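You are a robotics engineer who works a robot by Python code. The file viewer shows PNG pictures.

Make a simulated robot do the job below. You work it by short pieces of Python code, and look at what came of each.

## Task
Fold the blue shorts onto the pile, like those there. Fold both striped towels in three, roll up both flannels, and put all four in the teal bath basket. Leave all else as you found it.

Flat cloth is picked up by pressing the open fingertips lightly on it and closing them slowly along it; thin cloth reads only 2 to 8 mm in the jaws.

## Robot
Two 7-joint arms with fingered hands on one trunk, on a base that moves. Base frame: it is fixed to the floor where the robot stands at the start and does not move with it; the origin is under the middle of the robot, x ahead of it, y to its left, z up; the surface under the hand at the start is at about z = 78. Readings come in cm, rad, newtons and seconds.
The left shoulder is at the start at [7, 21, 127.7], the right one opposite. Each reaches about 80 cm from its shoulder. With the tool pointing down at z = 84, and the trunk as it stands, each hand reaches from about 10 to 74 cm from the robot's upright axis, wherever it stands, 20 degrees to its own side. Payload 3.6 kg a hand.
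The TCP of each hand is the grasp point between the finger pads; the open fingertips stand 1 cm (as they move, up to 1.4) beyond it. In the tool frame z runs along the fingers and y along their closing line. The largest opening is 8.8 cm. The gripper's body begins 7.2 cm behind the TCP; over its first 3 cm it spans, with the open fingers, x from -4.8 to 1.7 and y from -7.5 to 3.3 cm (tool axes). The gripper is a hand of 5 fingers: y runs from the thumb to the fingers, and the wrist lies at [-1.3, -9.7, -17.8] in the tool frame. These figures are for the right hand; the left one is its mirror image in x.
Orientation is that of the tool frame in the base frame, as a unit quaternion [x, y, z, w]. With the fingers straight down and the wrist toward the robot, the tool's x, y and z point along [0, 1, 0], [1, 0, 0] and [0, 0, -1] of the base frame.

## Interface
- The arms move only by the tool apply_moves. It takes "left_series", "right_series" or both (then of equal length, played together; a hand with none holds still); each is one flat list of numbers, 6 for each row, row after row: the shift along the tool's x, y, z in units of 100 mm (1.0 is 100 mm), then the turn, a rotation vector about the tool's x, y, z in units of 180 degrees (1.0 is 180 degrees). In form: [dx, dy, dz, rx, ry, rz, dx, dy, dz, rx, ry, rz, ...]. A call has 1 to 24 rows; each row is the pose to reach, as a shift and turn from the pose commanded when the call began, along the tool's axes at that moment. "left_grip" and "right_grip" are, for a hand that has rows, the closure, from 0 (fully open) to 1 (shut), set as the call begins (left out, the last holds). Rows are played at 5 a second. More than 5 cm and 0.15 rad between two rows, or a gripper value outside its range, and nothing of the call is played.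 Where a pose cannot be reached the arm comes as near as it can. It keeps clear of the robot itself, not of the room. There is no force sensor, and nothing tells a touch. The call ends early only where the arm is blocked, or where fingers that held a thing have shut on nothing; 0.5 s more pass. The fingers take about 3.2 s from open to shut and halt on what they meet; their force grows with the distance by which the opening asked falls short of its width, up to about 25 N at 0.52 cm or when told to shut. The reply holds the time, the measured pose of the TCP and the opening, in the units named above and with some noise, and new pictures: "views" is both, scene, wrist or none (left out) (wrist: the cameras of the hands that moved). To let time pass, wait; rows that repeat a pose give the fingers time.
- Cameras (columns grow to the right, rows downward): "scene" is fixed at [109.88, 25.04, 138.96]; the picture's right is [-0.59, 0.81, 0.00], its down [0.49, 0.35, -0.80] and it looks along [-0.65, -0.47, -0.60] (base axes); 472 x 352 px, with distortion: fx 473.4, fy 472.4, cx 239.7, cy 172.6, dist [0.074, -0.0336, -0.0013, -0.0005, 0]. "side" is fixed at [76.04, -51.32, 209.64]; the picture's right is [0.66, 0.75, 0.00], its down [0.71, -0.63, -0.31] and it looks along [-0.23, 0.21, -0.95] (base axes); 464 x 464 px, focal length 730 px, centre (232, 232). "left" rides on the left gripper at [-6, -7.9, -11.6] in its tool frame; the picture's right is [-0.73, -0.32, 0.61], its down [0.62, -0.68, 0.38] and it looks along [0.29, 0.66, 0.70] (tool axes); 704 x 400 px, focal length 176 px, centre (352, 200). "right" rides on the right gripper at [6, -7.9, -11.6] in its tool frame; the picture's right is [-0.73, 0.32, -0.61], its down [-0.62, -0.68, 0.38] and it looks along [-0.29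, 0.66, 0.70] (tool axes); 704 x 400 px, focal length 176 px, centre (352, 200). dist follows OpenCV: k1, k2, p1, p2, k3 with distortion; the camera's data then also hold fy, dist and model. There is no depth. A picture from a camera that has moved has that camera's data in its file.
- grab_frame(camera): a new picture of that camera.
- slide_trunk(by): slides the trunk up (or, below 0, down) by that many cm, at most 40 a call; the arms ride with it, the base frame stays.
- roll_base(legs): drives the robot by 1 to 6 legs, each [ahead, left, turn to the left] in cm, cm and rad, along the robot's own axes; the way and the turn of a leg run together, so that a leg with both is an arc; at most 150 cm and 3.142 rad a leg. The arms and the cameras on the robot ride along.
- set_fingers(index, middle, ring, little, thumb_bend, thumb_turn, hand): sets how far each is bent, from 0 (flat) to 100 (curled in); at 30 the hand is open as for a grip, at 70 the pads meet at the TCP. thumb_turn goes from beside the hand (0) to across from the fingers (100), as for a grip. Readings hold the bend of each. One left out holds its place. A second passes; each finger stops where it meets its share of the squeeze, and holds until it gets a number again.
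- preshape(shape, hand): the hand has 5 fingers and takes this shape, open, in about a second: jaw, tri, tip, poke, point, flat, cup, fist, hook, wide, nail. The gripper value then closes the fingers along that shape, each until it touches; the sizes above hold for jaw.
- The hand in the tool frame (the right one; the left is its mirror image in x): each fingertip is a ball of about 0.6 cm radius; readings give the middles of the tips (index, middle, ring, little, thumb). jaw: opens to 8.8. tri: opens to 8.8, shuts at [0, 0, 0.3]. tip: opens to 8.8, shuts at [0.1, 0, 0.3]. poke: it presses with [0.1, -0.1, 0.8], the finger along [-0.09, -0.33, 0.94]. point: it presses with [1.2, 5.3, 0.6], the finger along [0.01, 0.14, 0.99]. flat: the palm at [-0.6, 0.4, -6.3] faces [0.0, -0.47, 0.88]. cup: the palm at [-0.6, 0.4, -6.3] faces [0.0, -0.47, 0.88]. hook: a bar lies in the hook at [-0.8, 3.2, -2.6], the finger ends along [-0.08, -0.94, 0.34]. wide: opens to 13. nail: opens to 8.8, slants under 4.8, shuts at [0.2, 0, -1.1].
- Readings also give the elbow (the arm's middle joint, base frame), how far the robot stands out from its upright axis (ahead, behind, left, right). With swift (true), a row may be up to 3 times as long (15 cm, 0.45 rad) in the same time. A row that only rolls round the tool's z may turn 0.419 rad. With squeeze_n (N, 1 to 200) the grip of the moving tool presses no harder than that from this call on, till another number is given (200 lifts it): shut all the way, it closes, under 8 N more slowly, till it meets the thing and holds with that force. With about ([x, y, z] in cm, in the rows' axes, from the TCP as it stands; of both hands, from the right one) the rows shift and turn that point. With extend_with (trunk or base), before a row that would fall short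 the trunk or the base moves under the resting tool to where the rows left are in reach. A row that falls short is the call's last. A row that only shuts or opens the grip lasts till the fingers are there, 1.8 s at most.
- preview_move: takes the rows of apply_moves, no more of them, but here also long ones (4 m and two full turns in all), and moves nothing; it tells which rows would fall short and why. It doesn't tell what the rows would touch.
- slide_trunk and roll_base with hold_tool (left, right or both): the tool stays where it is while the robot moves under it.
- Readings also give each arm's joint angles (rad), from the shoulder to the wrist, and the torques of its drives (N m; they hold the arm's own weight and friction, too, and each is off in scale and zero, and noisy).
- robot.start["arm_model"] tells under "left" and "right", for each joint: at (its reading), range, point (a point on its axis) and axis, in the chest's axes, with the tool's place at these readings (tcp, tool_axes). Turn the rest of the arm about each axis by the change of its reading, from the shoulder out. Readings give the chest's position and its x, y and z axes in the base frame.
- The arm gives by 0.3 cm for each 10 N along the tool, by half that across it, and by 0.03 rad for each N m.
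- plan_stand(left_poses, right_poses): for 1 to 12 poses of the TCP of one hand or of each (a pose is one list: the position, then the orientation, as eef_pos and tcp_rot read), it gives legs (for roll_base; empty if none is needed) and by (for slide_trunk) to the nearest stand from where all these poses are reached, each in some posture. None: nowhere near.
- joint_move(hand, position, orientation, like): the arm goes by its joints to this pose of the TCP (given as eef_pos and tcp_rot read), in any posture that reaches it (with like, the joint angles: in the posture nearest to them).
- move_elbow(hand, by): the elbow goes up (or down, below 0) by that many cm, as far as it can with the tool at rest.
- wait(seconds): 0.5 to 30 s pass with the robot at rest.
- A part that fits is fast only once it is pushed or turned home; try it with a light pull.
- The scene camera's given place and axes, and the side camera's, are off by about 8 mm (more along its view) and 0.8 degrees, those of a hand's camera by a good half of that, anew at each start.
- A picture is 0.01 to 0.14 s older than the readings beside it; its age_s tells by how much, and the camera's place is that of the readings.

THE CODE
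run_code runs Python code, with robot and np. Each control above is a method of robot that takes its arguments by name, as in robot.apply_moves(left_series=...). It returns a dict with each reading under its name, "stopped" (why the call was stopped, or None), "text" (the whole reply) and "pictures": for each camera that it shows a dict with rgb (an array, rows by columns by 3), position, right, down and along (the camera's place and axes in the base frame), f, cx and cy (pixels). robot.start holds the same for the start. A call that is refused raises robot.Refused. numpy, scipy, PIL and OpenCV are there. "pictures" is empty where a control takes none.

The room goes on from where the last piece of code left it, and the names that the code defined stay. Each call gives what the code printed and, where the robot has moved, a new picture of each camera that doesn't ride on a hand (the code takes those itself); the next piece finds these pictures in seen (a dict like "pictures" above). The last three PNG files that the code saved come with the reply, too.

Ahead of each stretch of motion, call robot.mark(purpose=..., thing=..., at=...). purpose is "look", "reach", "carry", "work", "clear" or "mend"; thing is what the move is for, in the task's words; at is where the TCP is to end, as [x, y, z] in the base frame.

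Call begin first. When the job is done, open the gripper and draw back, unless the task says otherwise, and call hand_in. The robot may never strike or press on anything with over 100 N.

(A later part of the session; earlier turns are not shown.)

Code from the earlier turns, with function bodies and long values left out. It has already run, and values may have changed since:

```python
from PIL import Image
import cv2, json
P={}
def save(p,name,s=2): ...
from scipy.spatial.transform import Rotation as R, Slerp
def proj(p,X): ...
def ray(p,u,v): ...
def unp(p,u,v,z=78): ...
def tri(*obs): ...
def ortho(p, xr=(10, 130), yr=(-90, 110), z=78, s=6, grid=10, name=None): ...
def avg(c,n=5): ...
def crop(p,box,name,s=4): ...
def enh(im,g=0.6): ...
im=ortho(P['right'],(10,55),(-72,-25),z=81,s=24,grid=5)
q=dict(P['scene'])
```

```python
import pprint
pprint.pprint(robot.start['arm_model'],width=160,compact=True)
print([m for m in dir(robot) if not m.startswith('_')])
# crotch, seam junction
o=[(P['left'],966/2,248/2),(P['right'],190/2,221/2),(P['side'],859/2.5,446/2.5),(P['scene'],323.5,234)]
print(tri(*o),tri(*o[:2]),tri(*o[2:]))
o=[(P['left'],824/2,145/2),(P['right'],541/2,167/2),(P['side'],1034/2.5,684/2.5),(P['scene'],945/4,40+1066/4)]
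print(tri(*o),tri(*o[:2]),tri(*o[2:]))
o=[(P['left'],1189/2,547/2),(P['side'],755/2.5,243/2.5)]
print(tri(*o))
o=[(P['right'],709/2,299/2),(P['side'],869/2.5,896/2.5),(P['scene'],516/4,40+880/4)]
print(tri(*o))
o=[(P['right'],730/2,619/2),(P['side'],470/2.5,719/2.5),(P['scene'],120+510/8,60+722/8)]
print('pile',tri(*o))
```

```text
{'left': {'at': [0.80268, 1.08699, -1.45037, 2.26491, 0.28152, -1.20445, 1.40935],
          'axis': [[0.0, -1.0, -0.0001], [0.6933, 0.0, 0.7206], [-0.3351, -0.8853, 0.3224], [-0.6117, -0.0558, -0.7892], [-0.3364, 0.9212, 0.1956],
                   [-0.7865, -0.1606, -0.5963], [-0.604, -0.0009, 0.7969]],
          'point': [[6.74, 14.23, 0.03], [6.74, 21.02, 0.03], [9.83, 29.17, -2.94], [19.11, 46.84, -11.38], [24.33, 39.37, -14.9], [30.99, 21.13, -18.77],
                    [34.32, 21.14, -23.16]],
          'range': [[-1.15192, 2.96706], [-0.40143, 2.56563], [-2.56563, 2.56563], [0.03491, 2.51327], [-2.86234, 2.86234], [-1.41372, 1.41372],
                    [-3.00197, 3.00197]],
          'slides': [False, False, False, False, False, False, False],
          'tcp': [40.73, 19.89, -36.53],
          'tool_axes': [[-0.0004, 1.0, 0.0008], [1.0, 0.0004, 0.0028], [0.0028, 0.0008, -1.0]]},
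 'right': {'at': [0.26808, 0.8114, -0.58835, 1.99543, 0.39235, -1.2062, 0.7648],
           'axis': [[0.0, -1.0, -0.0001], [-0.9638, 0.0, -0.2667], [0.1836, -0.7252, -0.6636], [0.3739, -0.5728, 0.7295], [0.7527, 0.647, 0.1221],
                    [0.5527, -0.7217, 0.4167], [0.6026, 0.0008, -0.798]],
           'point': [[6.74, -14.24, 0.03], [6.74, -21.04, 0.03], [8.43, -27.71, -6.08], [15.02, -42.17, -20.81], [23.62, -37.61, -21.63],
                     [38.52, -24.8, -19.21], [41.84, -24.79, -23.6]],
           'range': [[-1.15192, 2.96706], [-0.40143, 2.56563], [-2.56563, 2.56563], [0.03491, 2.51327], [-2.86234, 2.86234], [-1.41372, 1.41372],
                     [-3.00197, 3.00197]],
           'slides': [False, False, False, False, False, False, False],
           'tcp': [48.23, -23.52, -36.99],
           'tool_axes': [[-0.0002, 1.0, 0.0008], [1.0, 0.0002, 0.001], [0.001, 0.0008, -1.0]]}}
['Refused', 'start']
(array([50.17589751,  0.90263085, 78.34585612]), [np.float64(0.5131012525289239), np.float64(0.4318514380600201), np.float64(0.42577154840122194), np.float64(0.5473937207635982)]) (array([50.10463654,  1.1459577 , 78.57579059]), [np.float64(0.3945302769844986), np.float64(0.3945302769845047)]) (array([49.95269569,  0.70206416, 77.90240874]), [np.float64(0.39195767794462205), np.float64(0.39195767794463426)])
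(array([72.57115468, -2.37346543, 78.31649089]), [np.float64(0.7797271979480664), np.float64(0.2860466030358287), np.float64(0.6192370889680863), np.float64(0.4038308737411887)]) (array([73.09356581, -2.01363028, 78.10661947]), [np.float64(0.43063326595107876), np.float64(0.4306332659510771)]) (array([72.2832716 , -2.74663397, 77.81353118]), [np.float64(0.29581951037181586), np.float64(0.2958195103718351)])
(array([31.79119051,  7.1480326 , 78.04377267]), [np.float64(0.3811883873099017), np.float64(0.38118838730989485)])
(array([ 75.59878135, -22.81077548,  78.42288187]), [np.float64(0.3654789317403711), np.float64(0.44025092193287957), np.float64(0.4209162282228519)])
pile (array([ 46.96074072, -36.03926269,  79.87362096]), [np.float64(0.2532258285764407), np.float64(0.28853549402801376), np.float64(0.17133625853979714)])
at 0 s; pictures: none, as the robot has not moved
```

```python
from scipy.optimize import least_squares
AM=robot.start['arm_model']
TH=np.radians(-7.8)
U=np.array([np.cos(TH),np.sin(TH),0]);V=np.array([-np.sin(TH),np.cos(TH),0]);Z=np.array([0,0,1.])
def T(u,v,z): return u*U+v*V+z*Z
def uv(X): X=np.asarray(X,float); return np.array([X[:2]@U[:2],X[:2]@V[:2]]+([X[2]] if len(X)>2 else []))
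def orthoT(p,ur=(20,90),vr=(-65,80),z=78.2,s=8,grid=5,name=None,g=1.0,lab=10):
    H=int((ur[1]-ur[0])*s);W=int((vr[1]-vr[0])*s)
    us=ur[1]-(np.arange(H)+.5)/s; vs=vr[1]-(np.arange(W)+.5)/s
    X=us[:,None,None]*U+vs[None,:,None]*V+z*Z
    q=np.clip(np.nan_to_num(proj(p,X),nan=-1e4),-1e4,1e4).astype(np.float32)
    im=cv2.remap(np.ascontiguousarray(p['rgb']),q[...,0]-.5,q[...,1]-.5,cv2.INTER_CUBIC)
    if g!=1: im=enh(im,g)
    if grid:
        ov=im.copy()
        for x in np.arange(np.ceil(ur[0]/grid)*grid,ur[1],grid):
            r=int((ur[1]-x)*s);cv2.line(ov,(0,r),(W,r),(255,255,0),1)
        for y in np.arange(np.ceil(vr[0]/grid)*grid,vr[1],grid):
            c=int((vr[1]-y)*s);cv2.line(ov,(c,0),(c,H),(255,255,0),1)
        im=cv2.addWeighted(ov,.25,im,.75,0)
        lb=grid if grid*s>=36 else lab
        for x in np.arange(np.ceil(ur[0]/lb)*lb,ur[1],lb):
            r=int((ur[1]-x)*s);cv2.putText(im,'%d'%x,(2,r-2),0,.45,(255,40,40),1,cv2.LINE_AA)
        for y in np.arange(np.ceil(vr[0]/lb)*lb,vr[1],lb):
            c=int((vr[1]-y)*s);cv2.putText(im,'%d'%y,(c+2,12),0,.45,(255,40,40),1,cv2.LINE_AA)
    if name: Image.fromarray(im).save(name)
    return im
def rod(a,t):
    K=np.array([[0,-a[2],a[1]],[a[2],0,-a[0]],[-a[1],a[0],0]]);return np.eye(3)+np.sin(t)*K+(1-np.cos(t))*K@K
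KM={}
for h in ['left','right']:
    m=AM[h];ax=np.array(m['axis']);ax/=np.linalg.norm(ax,axis=1)[:,None]
    KM[h]=dict(at=np.array(m['at']),ax=ax,pt=np.array(m['point']),rg=np.array(m['range']),tcp=np.array(m['tcp']),R=R.from_matrix(np.array(m['tool_axes']).T).as_matrix())
def fk(h,q,full=False):
    m=KM[h];Rm=np.eye(3);t=np.zeros(3);pts=[];axs=[]
    for i in range(7):
        pts.append(Rm@m['pt'][i]+t);axs.append(Rm@m['ax'][i])
        Ri=rod(m['ax'][i],q[i]-m['at'][i]);ti=m['pt'][i]-Ri@m['pt'][i]
        t=Rm@ti+t;Rm=Rm@Ri
    p=Rm@m['tcp']+t;Rt=Rm@m['R']
    return (p,Rt,np.array(pts),np.array(axs)) if full else (p,Rt)
def jac(h,q):
    p,Rt,pts,axs=fk(h,q,True)
    return np.vstack([np.cross(axs,p-pts).T,axs.T])
def ik(h,p,Rt,q0,chest=(0.26,0,127.64),head=0.,it=60,marg=0.05):
    Rc=rod(Z,head);pc=Rc.T@(np.asarray(p)-np.asarray(chest));Rg=Rc.T@Rt
    q=np.array(q0,float);rg=KM[h]['rg'];lo=rg[:,0]+marg;hi=rg[:,1]-marg;mid=(lo+hi)/2;hw=(hi-lo)/2
    for i in range(it):
        pp,RR,pts,axs=fk(h,q,True)
        J=np.vstack([np.cross(axs,pp-pts).T,30*axs.T])
        e=np.r_[pc-pp,30*R.from_matrix(Rg@RR.T).as_rotvec()]
        n=np.linalg.norm(e)
        if n<0.02 and i>6: break
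        if n>10:e*=10/n
        Ji=J.T@np.linalg.inv(J@J.T+1.0*np.eye(6))
        g=-0.15*((q-mid)/hw)**5
        q=np.clip(q+Ji@e+(np.eye(7)-Ji@J)@g*(i<it-15),lo,hi)
    pp,RR,pts,axs=fk(h,q,True)
    err=np.linalg.norm(np.r_[pc-pp,30*R.from_matrix(Rg@RR.T).as_rotvec()])
    return q,err,(Rc@pts.T).T+np.asarray(chest)
R0=np.array([[0,1,0],[1,0,0],[0,0,-1.]]).T
def ori(yaw=0,pitch=0,roll=0):
    # yaw (deg) of the fingers' side in the table frame; pitch>0 leans the tips forward; roll>0 leans the tips to the left
    return rod(Z,TH+np.radians(yaw))@rod(np.array([0,-1.,0]),np.radians(pitch))@rod(np.array([1.,0,0]),np.radians(roll))@R0
for h in ['left','right']:
    q=robot.start[h+'_joint angles'];p,Rt,pts,axs=fk(h,q,True);print(h,p,pts.round(1), np.linalg.norm(pts[3]-pts[1]),np.linalg.norm(pts[5]-pts[3]))
orthoT(P['side'],(10,90),(-70,50),s=10,name='a.png')
orthoT(P['left'],(20,95),(-20,80),s=11,name='b.png',g=.7)
orthoT(P['right'],(20,95),(-45,55),s=11,name='c.png');
```

```text
left [ 40.75998886  19.88432399 -36.501687  ] [[  6.7  14.2   0. ]
 [  6.7  21.    0. ]
 [  9.8  29.2  -2.9]
 [ 19.1  46.8 -11.4]
 [ 24.3  39.4 -14.9]
 [ 31.   21.1 -18.8]
 [ 34.3  21.1 -23.1]] 30.8200811692208 29.270302261854656
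right [ 48.26840431 -23.5584615  -36.95368464] [[  6.7 -14.2   0. ]
 [  6.7 -21.    0. ]
 [  8.4 -27.7  -6.1]
 [ 15.  -42.2 -20.8]
 [ 23.6 -37.6 -21.6]
 [ 38.5 -24.8 -19.2]
 [ 41.9 -24.8 -23.6]] 30.811376004048377 29.266480880359925
at 0 s; pictures: a.png, b.png, c.png
```

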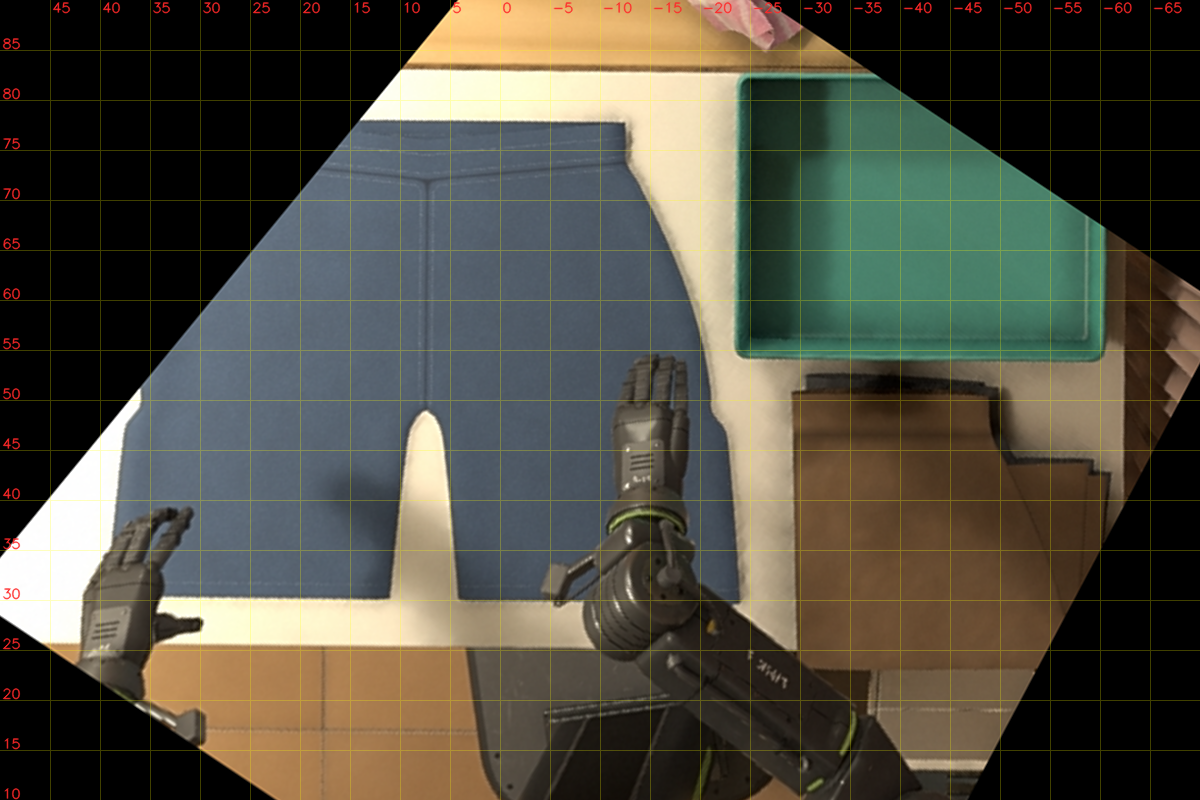

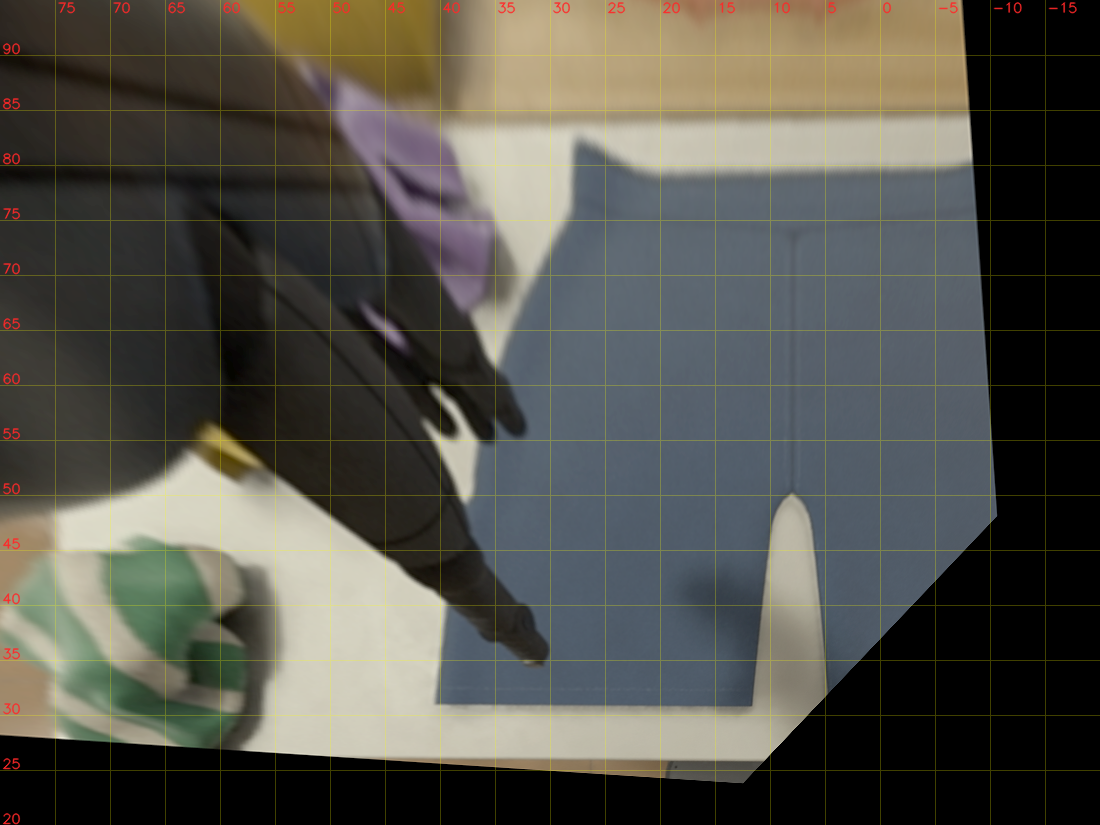

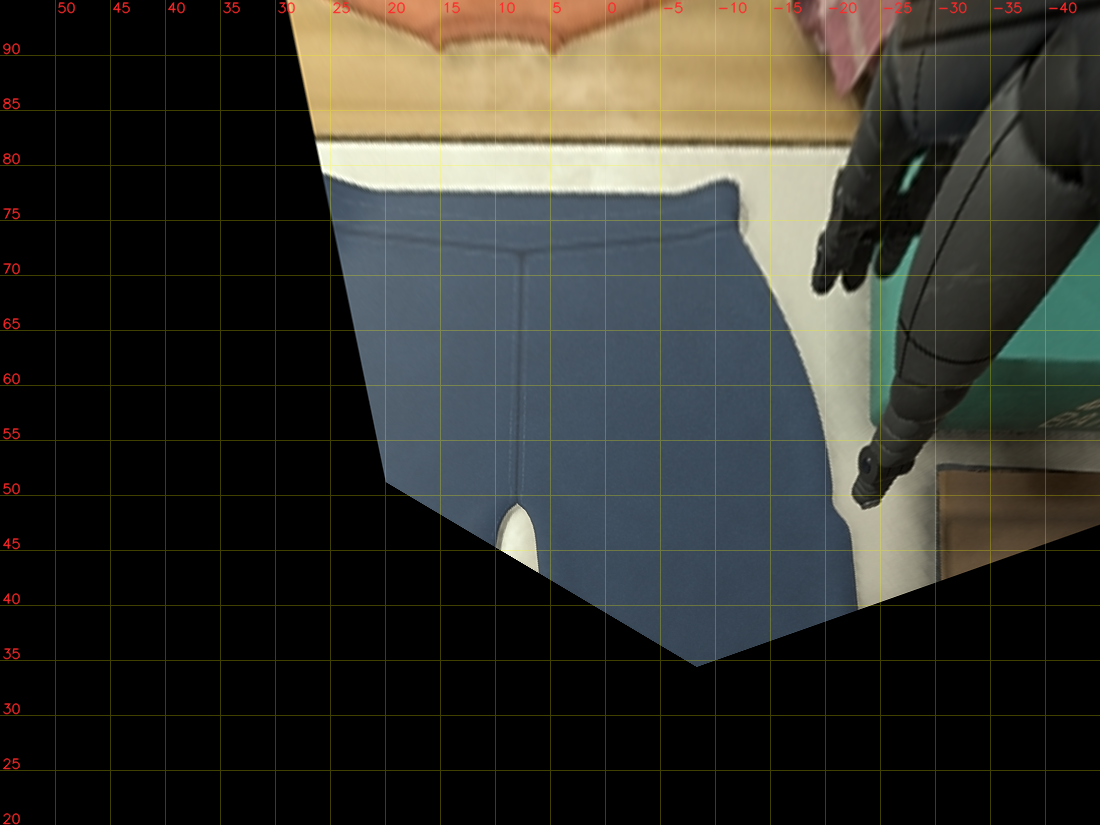

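```python
def hit_plane(p,u_,v_,n,d):
    r=ray(p,u_,v_);t=(d-p['position']@n)/(r@n);return p['position']+t*r
m=hit_plane(P['side'],449/2.5,276/2.5,np.array([0,1.,0]),0);print('column front foot',m)
for px in [(388,320),(510,232),(490,128),(535,140),(638,245),(232,310),(245,275),(318,305)]:
    print(px,unp(P['side'],px[0]/2.5,px[1]/2.5,m[2]).round(1))
q=dict(P['side']);q['rgb']=enh(q['rgb'],.5)
crop(q,(0,0,300,220),'a.png',4)
q=dict(P['scene']);q['rgb']=enh(q['rgb'],.5)
crop(q,(230,0,472,230),'b.png',4)
r=robot.preview_move(left_series=[0,3.5,0.5,0,0,0]);print(r['text'])
```

```text
column front foot [-3.47427463  0.         31.47770249]
(388, 320) [-3.8 -8.3 31.5]
(510, 232) [-3.1  8.5 31.5]
(490, 128) [-14.5  15.4  31.5]
(535, 140) [-10.   18.1  31.5]
(638, 245) [ 7.3 17.9 31.5]
(232, 310) [-15.9 -20.2  31.5]
(245, 275) [-18.3 -16.5  31.5]
(318, 305) [-10.2 -12.9  31.5]
left hand would fall short: row 1 (row 1: the arm is stretched; short by 4.0 cm and 0.0 rad; the last pose is in reach with the trunk moved by -15.0 cm; with extend_with the robot looks for a place from which the rows are in reach)
left fingertips at the last pose, as now bent (base frame): [[80.9, 19.4, 85.8], [81.0, 20.8, 85.7], [81.0, 22.2, 86.0], [80.8, 23.5, 87.6], [71.0, 19.9, 85.9]]
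at 0 s; pictures: scene, side, a.png, b.png
```

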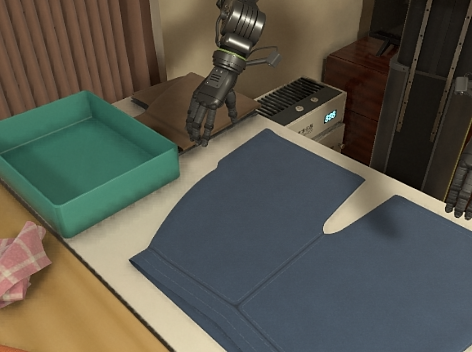

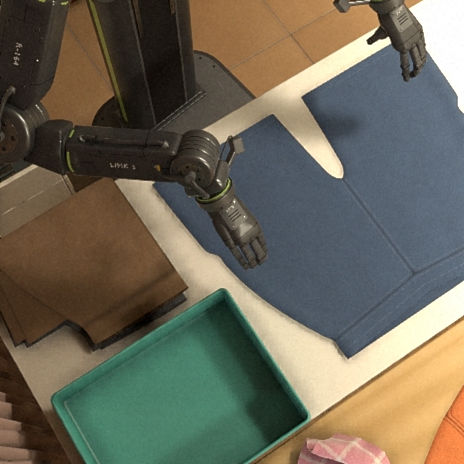

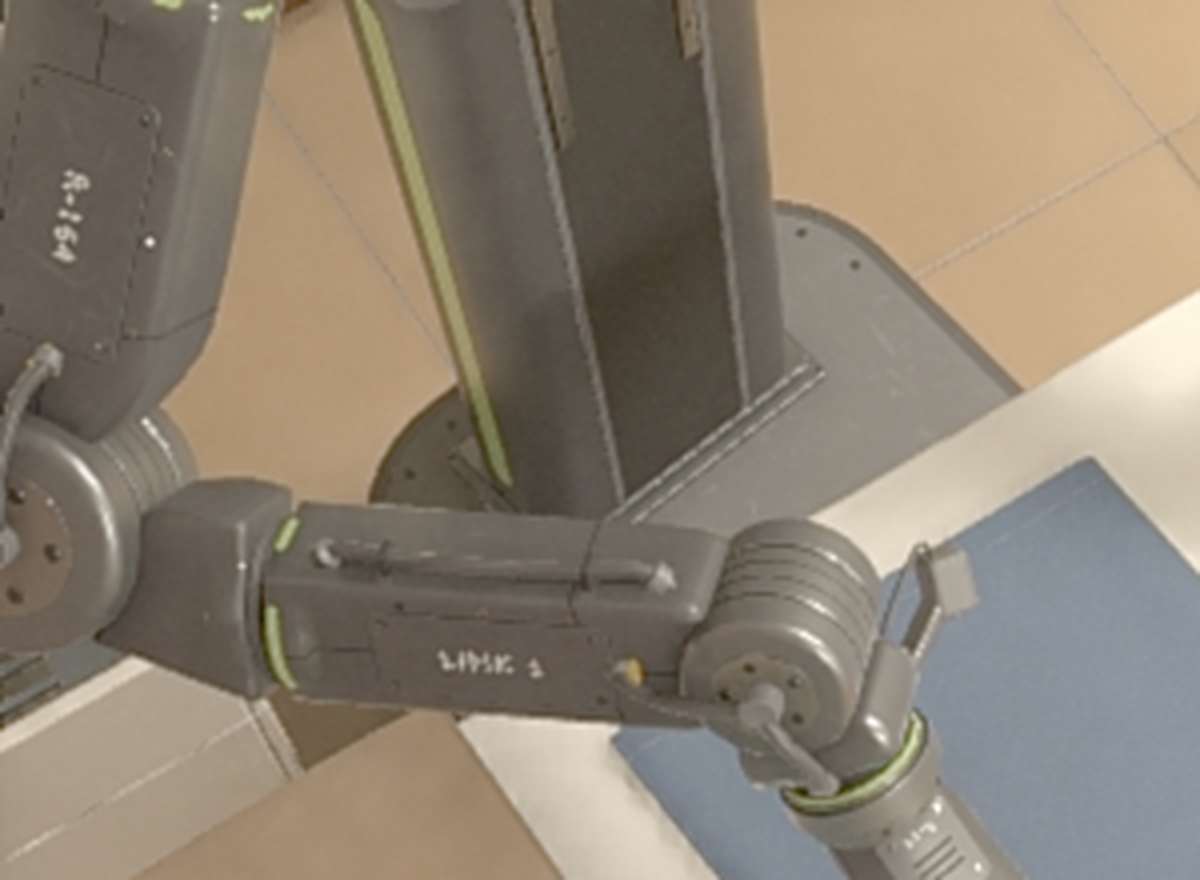

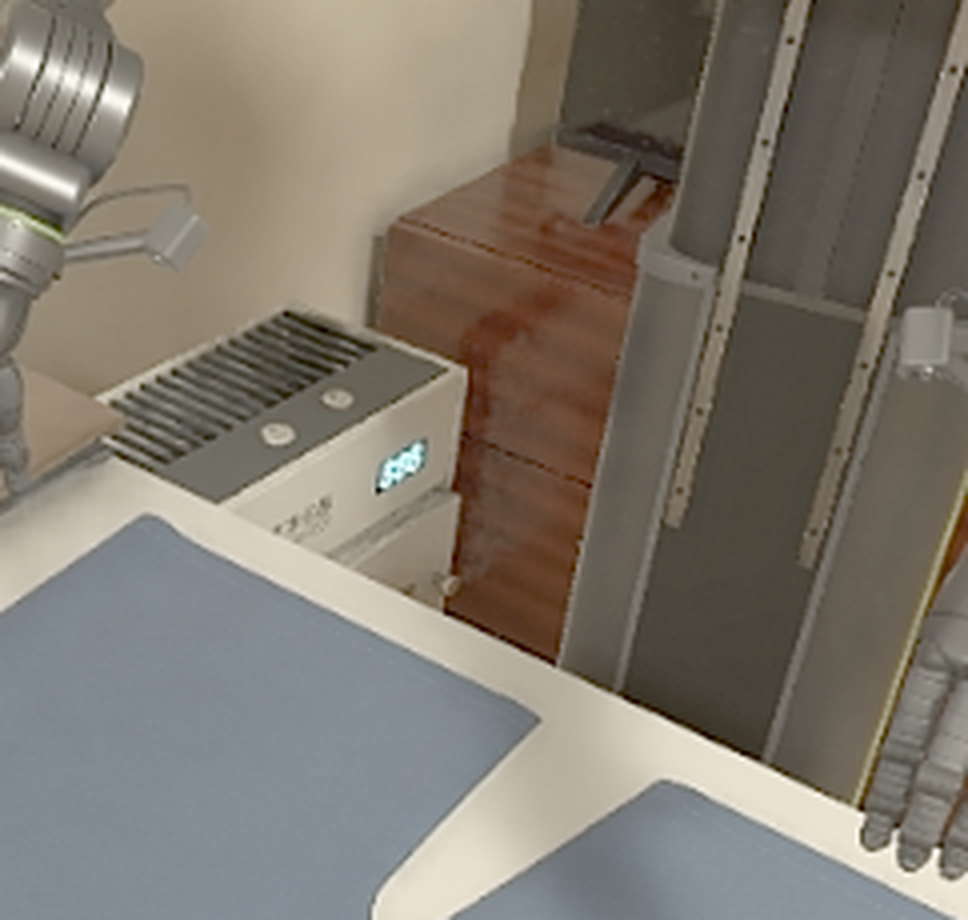

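```python
from scipy.interpolate import PchipInterpolator, CubicSpline
from scipy.spatial.transform import RotationSpline
S=dict(robot.start); CMD={}
def meas(h,r=None):
    r=r or S
    return np.array(r[h+'_eef_pos'],float),R.from_quat(r[h+'_tcp_rot']).as_matrix()
def sync(*hs):
    for h in hs or ('left','right'): CMD[h]=meas(h)
sync()
def upd(r):
    for k,v in r.items():
        if k not in('pictures',): S[k]=v
    return r
def ypr(Rm):
    M=rod(Z,-TH)@Rm@R0.T
    a=R.from_matrix(M).as_euler('ZYX',degrees=True);return np.array([a[0],-a[1],a[2]])
def st(full=False):
    for h in ('left','right'):
        p,Rm=meas(h)
        print(h,'uvz',uv(p).round(2),'ypr',ypr(Rm).round(1),'err',uv(p-CMD[h][0]).round(2),'gap',S[h+'_finger_gap'],'elbow',uv(S[h+'_elbow']).round(0),'q',np.round(S[h+'_joint angles'],2))
        if full: print('   bend',S[h+'_bend'],'tips',S[h+'_fingertips'],'tau',S[h+'_joint torques'])
    b=S['robot x, y, heading'];print('t',S['time_s'],'base uv',uv(b[:2]).round(1),'head',round(np.degrees(b[2]-TH),1),'chest z',S['chest position'][2],'stopped',S['stopped'])
def rows(p0,R0_,poses):
    out=[]
    for p,Rm in poses:
        out+=list(R0_.T@(p-p0)/10)+list(R.from_matrix(R0_.T@Rm).as_rotvec()/np.pi)
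    return [float(x) for x in out]
def W(u,v,z,yaw=0,pitch=0,roll=0): return (T(u,v,z),ori(yaw,pitch,roll))
def curve(start,wps,N=40):
    # dense smooth curve through the waypoints, one unit of parameter for each
    ps=np.array([start[0]]+[w[0] for w in wps]);Rs=R.from_matrix([start[1]]+[w[1] for w in wps])
    return ps,Rs
def plan(L=None,Rr=None,step=4.0,rstep=0.13,ease=True,starts=None,smooth=True):
    hs={h:w for h,w in (('left',L),('right',Rr)) if w}
    n=len(next(iter(hs.values())));assert all(len(w)==n for w in hs.values())
    starts=starts or CMD
    cv={h:curve(starts[h],w) for h,w in hs.items()}
    d=np.zeros(n)+1e-3
    for ps,Rs in cv.values():
        d=np.maximum(d,np.linalg.norm(np.diff(ps,axis=0),axis=1)/step)
        d=np.maximum(d,(Rs[:-1].inv()*Rs[1:]).magnitude()/rstep)
    t=np.r_[0,np.cumsum(d)];tt=np.linspace(0,t[-1],400);F={}
    for h,(ps,Rs) in cv.items():
        pu=np.array([uv(p) for p in ps])
        f=PchipInterpolator(t,pu) if (smooth and n>1) else (lambda x,pu=pu:np.stack([np.interp(x,t,pu[:,i]) for i in range(3)],-1))
        F[h]=(f,Slerp(t,Rs))
    ds=np.zeros(399)+1e-9
    for f,g in F.values():
        ds=np.maximum(ds,np.linalg.norm(np.diff(f(tt),axis=0),axis=1)/step)
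        G=g(tt);ds=np.maximum(ds,(G[:-1].inv()*G[1:]).magnitude()/rstep)
    s=np.r_[0,np.cumsum(ds)];tot=s[-1]
    if ease and tot>2:
        m=int(np.ceil(tot+0.9));w=np.ones(m);w[0]=.6;w[-1]=.5
    else:
        m=max(1,int(np.ceil(tot)));w=np.ones(m)
    sk=np.cumsum(w)/w.sum()*tot;tk=np.clip(np.interp(sk,s,tt),0,t[-1])
    return {h:[(T(*f(np.array([x]))[0]),g([x]).as_matrix()[0]) for x in tk] for h,(f,g) in F.items()}
def play(PL,lg=None,rg=None,views=None,quiet=False,**kw):
    n=len(next(iter(PL.values())));nc=int(np.ceil(n/24));cuts=np.linspace(0,n,nc+1).round().astype(int)
    for a,b in zip(cuts[:-1],cuts[1:]):
        k=dict(kw)
        for h,ps in PL.items(): k[h+'_series']=rows(*CMD[h],ps[a:b])
        if lg is not None and a==0:k['left_grip']=float(lg)
        if rg is not None and a==0:k['right_grip']=float(rg)
        if views and b==n:k['views']=views
        r=upd(robot.apply_moves(**k))
        if r['stopped']:
            print('STOPPED',r['stopped']);print(r['text'][:600]);sync(*PL.keys());break
        for h,ps in PL.items():
            CMD[h]=ps[b-1]
            if np.linalg.norm(meas(h)[0]-CMD[h][0])>1.5: print('far from command',h,r['text'][:400])
    if not quiet: st()
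    return r
def go(L=None,Rr=None,lg=None,rg=None,step=4.0,rstep=0.13,hold=0,ease=True,smooth=True,**kw):
    PL=plan(L,Rr,step,rstep,ease,smooth=smooth)
    for h in PL: PL[h]=PL[h]+[PL[h][-1]]*hold
    return play(PL,lg,rg,**kw)
def basepose():
    b=S['robot x, y, heading'];return np.array([b[0],b[1],0]),b[2]
def prev(L=None,Rr=None,stand=None,show=True):
    # stand=(u,v,heading deg,chest z): as if the robot stood there with the arms as now
    k={}
    for h,w in (('left',L),('right',Rr)):
        if not w: continue
        if stand is not None:
            b,hd=basepose();Rz=rod(Z,hd-(TH+np.radians(stand[2])));b2=T(stand[0],stand[1],stand[3]-S['chest position'][2])
            w=[(Rz@(p-b2)+b,Rz@Rm) for p,Rm in w]
        k[h+'_series']=rows(*CMD[h],w)
    try: t=robot.preview_move(**k)['text']
    except robot.Refused as e: t='refused '+str(e)
    t='\n'.join(l for l in t.split('\n') if 'fingertips at' not in l)
    if show: print(t)
    return t
def drive(u,v,head,hold=None,via=()):
    b,hd=basepose();legs=[]
    for (uu,vv,hh) in list(via)+[(u,v,head)]:
        tgt=T(uu,vv,0);h2=TH+np.radians(hh);dth=(h2-hd+np.pi)%(2*np.pi)-np.pi
        d=rod(Z,-hd)@(tgt-b)
        if abs(dth)>1e-4:
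            A=np.array([[np.sin(dth),-(1-np.cos(dth))],[1-np.cos(dth),np.sin(dth)]])/dth;d=np.linalg.solve(A,d[:2])
        legs.append([float(d[0]),float(d[1]),float(dth)]);b,hd=tgt,h2
    k=dict(legs=legs)
    if hold:k['hold_tool']=hold
    r=upd(robot.roll_base(**k));sync();st()
    if r['stopped']:print(r['text'][:500])
    return r
def trunk(by,hold=None):
    k=dict(by=float(by))
    if hold:k['hold_tool']=hold
    r=upd(robot.slide_trunk(**k));sync();st();return r
def mark(purpose,thing,w):
    p=w[0] if isinstance(w,tuple) else w
    robot.mark(purpose=purpose,thing=thing,at=[round(float(x),1) for x in p])
st()
prev([W(42,42,115,25,20)],[W(26,10,95,60,0)])
for stand in [(12,22,0,115),(12,25,0,118),(14,22,-10,118),(10,22,-10,112)]:
    print(stand)
    prev([W(60,40,100,0),W(75,26,79,-20),W(75,17,93,-20)],[W(33,20,95,60),W(33,38,79,70),W(33,17,107,50)],stand)
```

```text
left uvz [38.02 25.29 90.93] ypr [ 7.8 -0.2 -0. ] err [0. 0. 0.] gap 8.78 elbow [ 13.  49. 116.] q [ 0.8   1.09 -1.45  2.26  0.28 -1.2   1.41]
right uvz [ 51.33 -16.7   90.45] ypr [ 7.8 -0.2 -0. ] err [0. 0. 0.] gap 8.77 elbow [ 21. -40. 107.] q [ 0.27  0.81 -0.59  2.    0.39 -1.21  0.76]
t 0.0 base uv [-0.1  0.1] head 7.7 chest z 127.64 stopped None
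every row is in reach
(12, 22, 0, 115)
right hand would fall short: row 1, 2, 3 (row 1: joint 4 at its end (1 is at the shoulder); short by 21.6 cm and 0.576 rad; the last pose is in reach with the trunk moved by -15.0 cm; with extend_with the robot looks for a place from which the rows are in reach)
(12, 25, 0, 118)
right hand would fall short: row 1, 2, 3 (row 1: joint 4 at its end (1 is at the shoulder); short by 19.2 cm and 0.559 rad; the last pose is in reach with the trunk moved by -20.0 cm; with extend_with the robot looks for a place from which the rows are in reach)
(14, 22, -10, 118)
right hand would fall short: row 1, 2, 3 (row 1: joint 4 at its end (1 is at the shoulder); short by 21.9 cm and 0.646 rad; the last pose is in reach with the trunk moved by -30.0 cm; with extend_with the robot looks for a place from which the rows are in reach)
(10, 22, -10, 112)
right hand would fall short: row 1, 2, 3 (row 1: joint 4 at its end (1 is at the shoulder); short by 21.6 cm and 0.628 rad; the last pose is in reach with the trunk moved by -5.0 cm; with extend_with the robot looks for a place from which the rows are in reach)
at 0 s; pictures: scene, side
```

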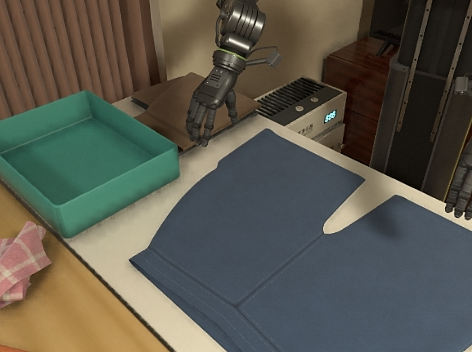

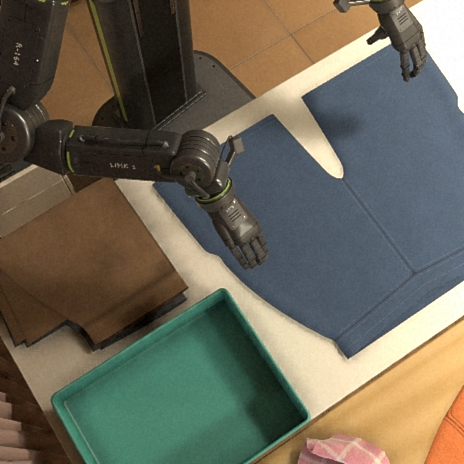

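```python
def segd(a,b,c,d):
    ts=np.linspace(0,1,9)[:,None];A=a+(b-a)*ts;B=c+(d-c)*ts
    return np.min(np.linalg.norm(A[:,None]-B[None],axis=-1))
def chk(stand,L,Rr,q0=None,verbose=False):
    ch=T(stand[0],stand[1],stand[3]);hd=TH+np.radians(stand[2])
    q=dict(q0 or {h:np.array(S[h+'_joint angles']) for h in('left','right')});out=[]
    n=len(L or Rr)
    for i in range(n):
        o={};arms={}
        for h,w in(('left',L),('right',Rr)):
            if not w: continue
            q[h],e,pts=ik(h,*w[i],q[h],ch,hd)
            rg=KM[h]['rg'];m=np.minimum(q[h]-rg[:,0],rg[:,1]-q[h])
            o[h]=(round(e,1),round(np.linalg.norm(pts[5]-pts[1])),int(m.argmin())+1,round(m.min(),2))
            arms[h]=[pts[1],pts[3],pts[5],w[i][0]]
            if verbose:o[h]+=(uv(pts[3]).round(0).tolist(),q[h].round(2).tolist())
        if len(arms)==2:
            o['d']=round(min(segd(arms['left'][a],arms['left'][a+1],arms['right'][b],arms['right'][b+1]) for a in range(3) for b in range(3)))
        out.append(o)
    return out
def show(o):
    for x in o: print('   ',{k:(tuple(float(a) if not isinstance(a,list) else a for a in v) if isinstance(v,tuple) else v) for k,v in x.items()})
for stand in [(6,22,0,112),(6,26,0,110),(8,24,0,112),(6,24,-10,112),(8,18,0,112)]:
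    print(stand)
    L=[W(73.5,27,79,-20),W(73.5,23,89,-20),W(73.5,16,94,-20,10)];Rr=[W(35,38,79,70),W(35,31,96,65),W(35,18,105,60)]
    show(chk(stand,L,Rr));prev(L,Rr,stand)
for stand in [(6,2,0,112),(6,-5,0,110),(8,0,0,112),(6,0,-10,112)]:
    print(stand)
    L=[W(73.5,-2,94,-20,10),W(73.5,-8,89,-20,10),W(73.5,-12,80,-20,10)];Rr=[W(35,-3,105,50),W(35,-15,96,50),W(35,-23,80,50)]
    show(chk(stand,L,Rr));prev(L,Rr,stand)
```

```text
(6, 22, 0, 112)
    {'left': (0.0, 55.0, 6.0, 0.58), 'right': (0.0, 37.0, 6.0, 0.07), 'd': 20}
    {'left': (0.0, 55.0, 6.0, 0.39), 'right': (0.0, 28.0, 4.0, 0.16), 'd': 19}
    {'left': (0.0, 54.0, 6.0, 0.43), 'right': (4.6, 25.0, 4.0, 0.05), 'd': 23}
right hand would fall short: row 3 (row 3: joint 4 at its end (1 is at the shoulder); short by 7.0 cm and 0.035 rad; the last pose is in reach with the trunk moved by -5.0 cm; with extend_with the robot looks for a place from which the rows are in reach)
(6, 26, 0, 110)
    {'left': (0.0, 56.0, 6.0, 0.52), 'right': (0.0, 34.0, 6.0, 0.09), 'd': 21}
    {'left': (0.0, 56.0, 6.0, 0.35), 'right': (0.0, 26.0, 4.0, 0.06), 'd': 19}
    {'left': (0.0, 56.0, 2.0, 0.39), 'right': (4.6, 25.0, 4.0, 0.05), 'd': 23}
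right hand would fall short: row 3 (row 3: joint 4 at its end (1 is at the shoulder); short by 12.4 cm and 0.07 rad; the last pose is in reach with the trunk moved by -5.0 cm; with extend_with the robot looks for a place from which the rows are in reach)
(8, 24, 0, 112)
    {'left': (0.0, 54.0, 6.0, 0.53), 'right': (0.0, 35.0, 6.0, 0.06), 'd': 22}
    {'left': (0.0, 53.0, 6.0, 0.35), 'right': (0.0, 26.0, 4.0, 0.05), 'd': 20}
    {'left': (0.0, 53.0, 6.0, 0.39), 'right': (8.7, 25.0, 4.0, 0.05), 'd': 25}
right hand would fall short: row 3 (row 3: joint 4 at its end (1 is at the shoulder); short by 13.6 cm and 0.087 rad; the last pose is in reach with the trunk moved by -10.0 cm; with extend_with the robot looks for a place from which the rows are in reach)
(6, 24, -10, 112)
    {'left': (0.0, 52.0, 6.0, 0.52), 'right': (0.0, 39.0, 6.0, 0.1), 'd': 22}
    {'left': (0.0, 51.0, 6.0, 0.33), 'right': (0.0, 30.0, 6.0, 0.19), 'd': 20}
    {'left': (0.0, 51.0, 6.0, 0.35), 'right': (0.0, 26.0, 4.0, 0.06), 'd': 25}
every row is in reach
(8, 18, 0, 112)
    {'left': (0.0, 53.0, 6.0, 0.56), 'right': (0.0, 39.0, 6.0, 0.06), 'd': 19}
    {'left': (0.0, 52.0, 6.0, 0.37), 'right': (0.0, 30.0, 6.0, 0.2), 'd': 18}
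    {'left': (0.0, 51.0, 6.0, 0.4), 'right': (4.3, 25.0, 4.0, 0.05), 'd': 24}
right hand would fall short: row 3 (row 3: joint 4 at its end (1 is at the shoulder); short by 4.0 cm and 0.017 rad; the last pose is in reach with the trunk moved by -5.0 cm; with extend_with the robot looks for a place from which the rows are in reach)
(6, 2, 0, 112)
    {'left': (0.0, 53.0, 6.0, 0.39), 'right': (6.9, 25.0, 4.0, 0.05), 'd': 25}
    {'left': (0.0, 56.0, 2.0, 0.38), 'right': (14.8, 25.0, 4.0, 0.05), 'd': 30}
    {'left': (0.0, 60.0, 2.0, 0.08), 'right': (0.3, 25.0, 4.0, 0.05), 'd': 35}
right hand would fall short: row 1, 2, 3 (row 1: joint 4, 6 at its end (1 is at the shoulder); short by 20.8 cm and 0.436 rad; another posture of the arm reaches the last pose; with extend_with the robot looks for a place from which the rows are in reach)
(6, -5, 0, 110)
    {'left': (0.0, 51.0, 6.0, 0.38), 'right': (0.0, 26.0, 4.0, 0.07), 'd': 24}
    {'left': (0.0, 53.0, 6.0, 0.45), 'right': (14.7, 25.0, 4.0, 0.05), 'd': 30}
    {'left': (0.0, 56.0, 2.0, 0.44), 'right': (8.0, 25.0, 4.0, 0.05), 'd': 35}
right hand would fall short: row 1, 2, 3 (row 1: joint 4, 6 at its end (1 is at the shoulder); short by 22.4 cm and 0.436 rad; the last pose is in reach with the trunk moved by 5.0 cm; with extend_with the robot looks for a place from which the rows are in reach)
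(8, 0, 0, 112)
    {'left': (0.0, 51.0, 6.0, 0.35), 'right': (8.3, 25.0, 4.0, 0.05), 'd': 26}
    {'left': (0.0, 53.0, 6.0, 0.43), 'right': (20.1, 25.0, 4.0, 0.05), 'd': 31}
    {'left': (0.0, 57.0, 2.0, 0.3), 'right': (5.0, 25.0, 4.0, 0.05), 'd': 35}
right hand would fall short: row 1, 2, 3 (row 1: joint 4, 6 at its end (1 is at the shoulder); short by 23.4 cm and 0.471 rad; the last pose is in reach with the trunk moved by 5.0 cm; with extend_with the robot looks for a place from which the rows are in reach)
(6, 0, -10, 112)
    {'left': (0.0, 49.0, 6.0, 0.33), 'right': (0.0, 26.0, 4.0, 0.06), 'd': 26}
    {'left': (0.0, 51.0, 6.0, 0.4), 'right': (8.4, 25.0, 4.0, 0.05), 'd': 31}
    {'left': (0.0, 55.0, 2.0, 0.56), 'right': (0.0, 27.0, 4.0, 0.1), 'd': 35}
right hand would fall short: row 1, 2, 3 (row 1: joint 4, 6 at its end (1 is at the shoulder); short by 19.7 cm and 0.471 rad; another posture of the arm reaches the last pose; with extend_with the robot looks for a place from which the rows are in reach)
at 0 s; pictures: scene, side
```

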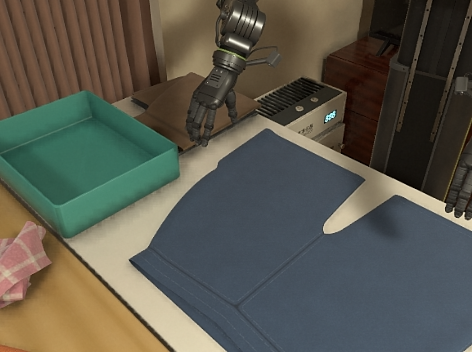

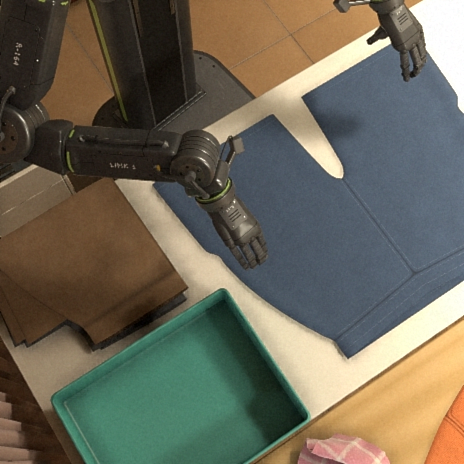

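```python
for z in [45,50,55,60,65]:
    print(z,'scene A',uv(unp(P['scene'],346,92,z)).round(0),'B',uv(unp(P['scene'],301,77.5,z)).round(0),'C',uv(unp(P['scene'],284.5,125,z)).round(0),
      'side top edge',uv(unp(P['side'],1,181,z)).round(0),uv(unp(P['side'],33,164.5,z)).round(0),'vert',uv(unp(P['side'],64,175,z)).round(0))
for z in [0,30,45,60]:
    print('cabinet',z,uv(unp(P['scene'],230+445/4,610/4,z)).round(0),uv(unp(P['scene'],230+555/4,662/4,z)).round(0),uv(unp(P['scene'],230+385/4,225/4,z)).round(0))
# basket rim
for a,b in [((556/2.5,722/2.5),(707/4,40+418/4)),((773/2.5,1045/2.5),(228/4,40+662/4)),((130/2.5,995/2.5),(345/4,40+203/4))]:
    X,e=tri((P['side'],*a),(P['scene'],*b));print('basket',uv(X).round(1),np.round(e,2))
```

```text
45 scene A [-57. -54.  45.] B [-55. -77.  45.] C [-18. -56.  45.] side top edge [ -5. -50.  45.] [ -4. -41.  45.] vert [  2. -36.  45.]
50 scene A [-48. -49.  50.] B [-46. -70.  50.] C [-12. -51.  50.] side top edge [ -2. -50.  50.] [ -2. -41.  50.] vert [  5. -36.  50.]
55 scene A [-40. -44.  55.] B [-38. -64.  55.] C [ -5. -46.  55.] side top edge [  0. -49.  55.] [  1. -41.  55.] vert [  7. -37.  55.]
60 scene A [-31. -39.  60.] B [-29. -58.  60.] C [  2. -40.  60.] side top edge [  3. -49.  60.] [  4. -41.  60.] vert [ 10. -37.  60.]
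65 scene A [-22. -34.  65.] B [-21. -52.  65.] C [  8. -35.  65.] side top edge [  6. -49.  65.] [  6. -41.  65.] vert [ 12. -37.  65.]
cabinet 0 [-76. -63.   0.] [-76. -47.   0.] [-171. -141.    0.]
cabinet 30 [-37. -41.  30.] [-37. -28.  30.] [-112. -102.   30.]
cabinet 45 [-18. -30.  45.] [-17. -19.  45.] [-82. -82.  45.]
cabinet 60 [  2. -19.  60.] [ 2. -9. 60.] [-52. -63.  60.]
basket [ 56.3 -25.1  85.8] [0.24 0.24]
basket [ 82.4 -25.2  85.7] [0.24 0.24]
basket [ 56.1 -59.   85.5] [0.23 0.23]
at 0 s; pictures: none, as the robot has not moved
```

```python
CAM={}
for h in('left','right'):
    p,Rm=meas(h,robot.start);c=P[h]
    CAM[h]={k:Rm.T@(c[k]-(p if k=='position' else 0)) for k in('position','right','down','along')}
mk=np.full((400,704,3),255,np.uint8)
cv2.fillPoly(mk,[(np.array([(0,305),(130,315),(310,385),(560,313),(690,378),(665,420),(640,420),(680,490),(775,570),(770,603),(540,490),(410,640),(290,800),(0,800)])//2).astype(np.int32)],(70,70,70))
MK={'left':mk,'right':mk[:,::-1].copy()}
def simcam(h,w):
    p,Rm=w;c={k:Rm@CAM[h][k]+(p if k=='position' else 0) for k in CAM[h]};c.update(f=175.5,cx=352.,cy=200.,rgb=MK[h]);return c
ims=[orthoT(simcam('left',w),(15,150),(-65,90),s=3,grid=10,lab=20) for w in [W(50,55,115,40,0),W(52,60,118,25,15),W(50,62,118,10,20),W(55,50,118,60,15)]]
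Image.fromarray(np.vstack([np.hstack(ims[:2]),np.hstack(ims[2:])])).save('a.png')
for stand in [(4,28,-25,120),(4,28,-25,115),(5,30,-20,118)]:
    print(stand)
    L=[W(73.5,27,79,-25),W(73.5,23,88,-25),W(73.5,18,93,-25,5)];Rr=[W(35,38,79,60),W(35,29,93,55),W(35,19,102,50)]
    show(chk(stand,L,Rr));prev(L,Rr,stand)
for stand in [(5,6,-25,120),(5,6,-25,115),(5,6,-20,115)]:
    print(stand)
    L=[W(73.5,-4,93,-25,5),W(73.5,-9,87,-20,5),W(73.5,-12,80,-15,0)];Rr=[W(35,-3,102,50),W(35,-15,92,50),W(35,-23,80,50,20)]
    show(chk(stand,L,Rr));prev(L,Rr,stand)
```

```text
(4, 28, -25, 120)
    {'left': (0.0, 53.0, 6.0, 0.75), 'right': (0.0, 44.0, 6.0, 0.3), 'd': 26}
    {'left': (0.0, 51.0, 6.0, 0.52), 'right': (0.0, 34.0, 6.0, 0.14), 'd': 26}
    {'left': (0.0, 50.0, 6.0, 0.45), 'right': (0.0, 29.0, 4.0, 0.18), 'd': 29}
every row is in reach
(4, 28, -25, 115)
    {'left': (0.0, 51.0, 6.0, 0.63), 'right': (0.0, 42.0, 6.0, 0.19), 'd': 24}
    {'left': (0.0, 50.0, 6.0, 0.42), 'right': (0.0, 33.0, 6.0, 0.18), 'd': 25}
    {'left': (0.0, 50.0, 6.0, 0.37), 'right': (0.0, 29.0, 4.0, 0.19), 'd': 28}
every row is in reach
(5, 30, -20, 118)
    {'left': (0.0, 54.0, 6.0, 0.66), 'right': (0.0, 40.0, 6.0, 0.22), 'd': 26}
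    {'left': (0.0, 52.0, 6.0, 0.46), 'right': (0.0, 30.0, 6.0, 0.15), 'd': 27}
    {'left': (0.0, 52.0, 6.0, 0.41), 'right': (0.0, 26.0, 4.0, 0.06), 'd': 28}
every row is in reach
(5, 6, -25, 120)
    {'left': (0.0, 49.0, 6.0, 0.41), 'right': (0.0, 28.0, 4.0, 0.14), 'd': 29}
    {'left': (0.0, 53.0, 6.0, 0.46), 'right': (0.0, 30.0, 4.0, 0.23), 'd': 33}
    {'left': (0.0, 58.0, 6.0, 0.57), 'right': (0.0, 41.0, 4.0, 0.67), 'd': 37}
every row is in reach
(5, 6, -25, 115)
    {'left': (0.0, 49.0, 6.0, 0.33), 'right': (0.0, 28.0, 4.0, 0.16), 'd': 29}
    {'left': (0.0, 52.0, 6.0, 0.37), 'right': (0.0, 29.0, 4.0, 0.18), 'd': 33}
    {'left': (0.0, 57.0, 6.0, 0.45), 'right': (0.0, 38.0, 4.0, 0.53), 'd': 37}
every row is in reach
(5, 6, -20, 115)
    {'left': (0.0, 50.0, 6.0, 0.34), 'right': (0.0, 26.0, 4.0, 0.09), 'd': 28}
    {'left': (0.0, 54.0, 6.0, 0.4), 'right': (0.0, 27.0, 4.0, 0.11), 'd': 32}
    {'left': (0.0, 58.0, 2.0, 0.48), 'right': (0.0, 36.0, 4.0, 0.48), 'd': 37}
every row is in reach
at 0 s; pictures: scene, side, a.png
```

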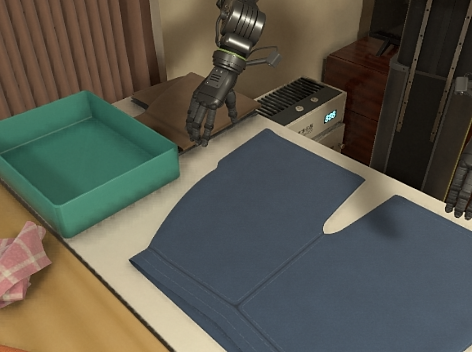

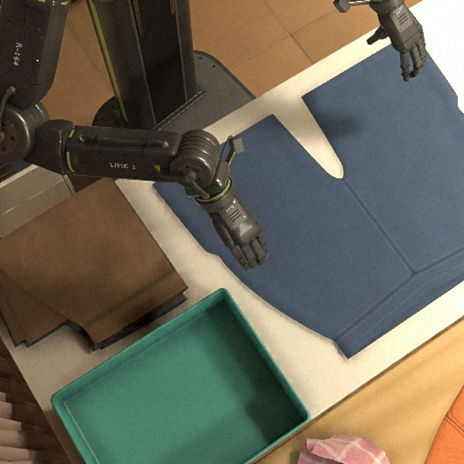

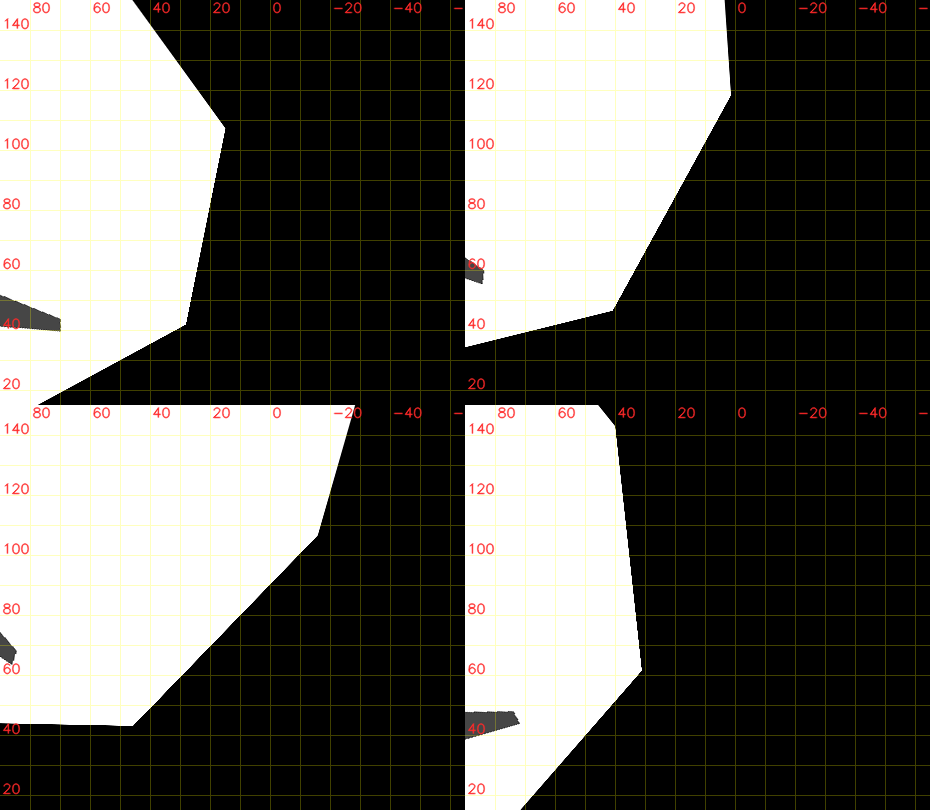

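```python
L=[W(53,43,113,28,0)];Rr=[W(23,17,93,78)]
t=prev(L,Rr)
if 'every row' in t:
    mark('reach','blue shorts',L[-1])
    r=go(L,Rr,lg=0.35,rg=0.35);st(True)
    A1={c:avg(c,4) for c in('left','right')}
    save(A1['left'],'a.png');save(A1['right'],'b.png')
    orthoT(A1['left'],(15,150),(-10,90),s=8,name='c.png',g=.8)
```

```text
every row is in reach
left uvz [ 52.8   43.01 113.12] ypr [28.   0.1  0.1] err [-0.2   0.01  0.12] gap 5.89 elbow [ 16.  50. 128.] q [ 1.56  1.12 -1.44  1.74  1.04 -1.32  1.01]
right uvz [22.94 17.   93.07] ypr [78.1  0.1 -0.3] err [-0.06 -0.    0.07] gap 5.83 elbow [ 31. -20. 105.] q [ 0.76  0.2  -1.58  2.14  0.42 -1.3   0.61]
t 4.0 base uv [-0.1  0.1] head 7.7 chest z 127.68 stopped None
left uvz [ 52.8   43.01 113.12] ypr [28.   0.1  0.1] err [-0.2   0.01  0.12] gap 5.89 elbow [ 16.  50. 128.] q [ 1.56  1.12 -1.44  1.74  1.04 -1.32  1.01]
   bend [44.0, 44.0, 44.0, 44.0, 43.0, 99.0] tips [[-0.46, 3.36, 0.41], [0.83, 3.38, 0.31], [2.26, 3.57, 0.0], [3.56, 3.69, -1.07], [-0.03, -3.51, 0.31]] tau [12.03, 0.07, 6.83, 0.03, -0.41, 0.23, 0.08]
right uvz [22.94 17.   93.07] ypr [78.1  0.1 -0.3] err [-0.06 -0.    0.07] gap 5.83 elbow [ 31. -20. 105.] q [ 0.76  0.2  -1.58  2.14  0.42 -1.3   0.61]
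   bend [44.0, 44.0, 44.0, 44.0, 44.0, 99.0] tips [[0.56, 3.44, 0.43], [-0.88, 3.42, 0.35], [-2.27, 3.49, 0.0], [-3.51, 3.71, -0.99], [-0.08, -3.5, 0.22]] tau [7.77, -1.56, 4.01, 4.09, -0.36, 0.33, -0.04]
t 4.0 base uv [-0.1  0.1] head 7.7 chest z 127.68 stopped None
at 4 s; pictures: scene, side, a.png, b.png, c.png
```

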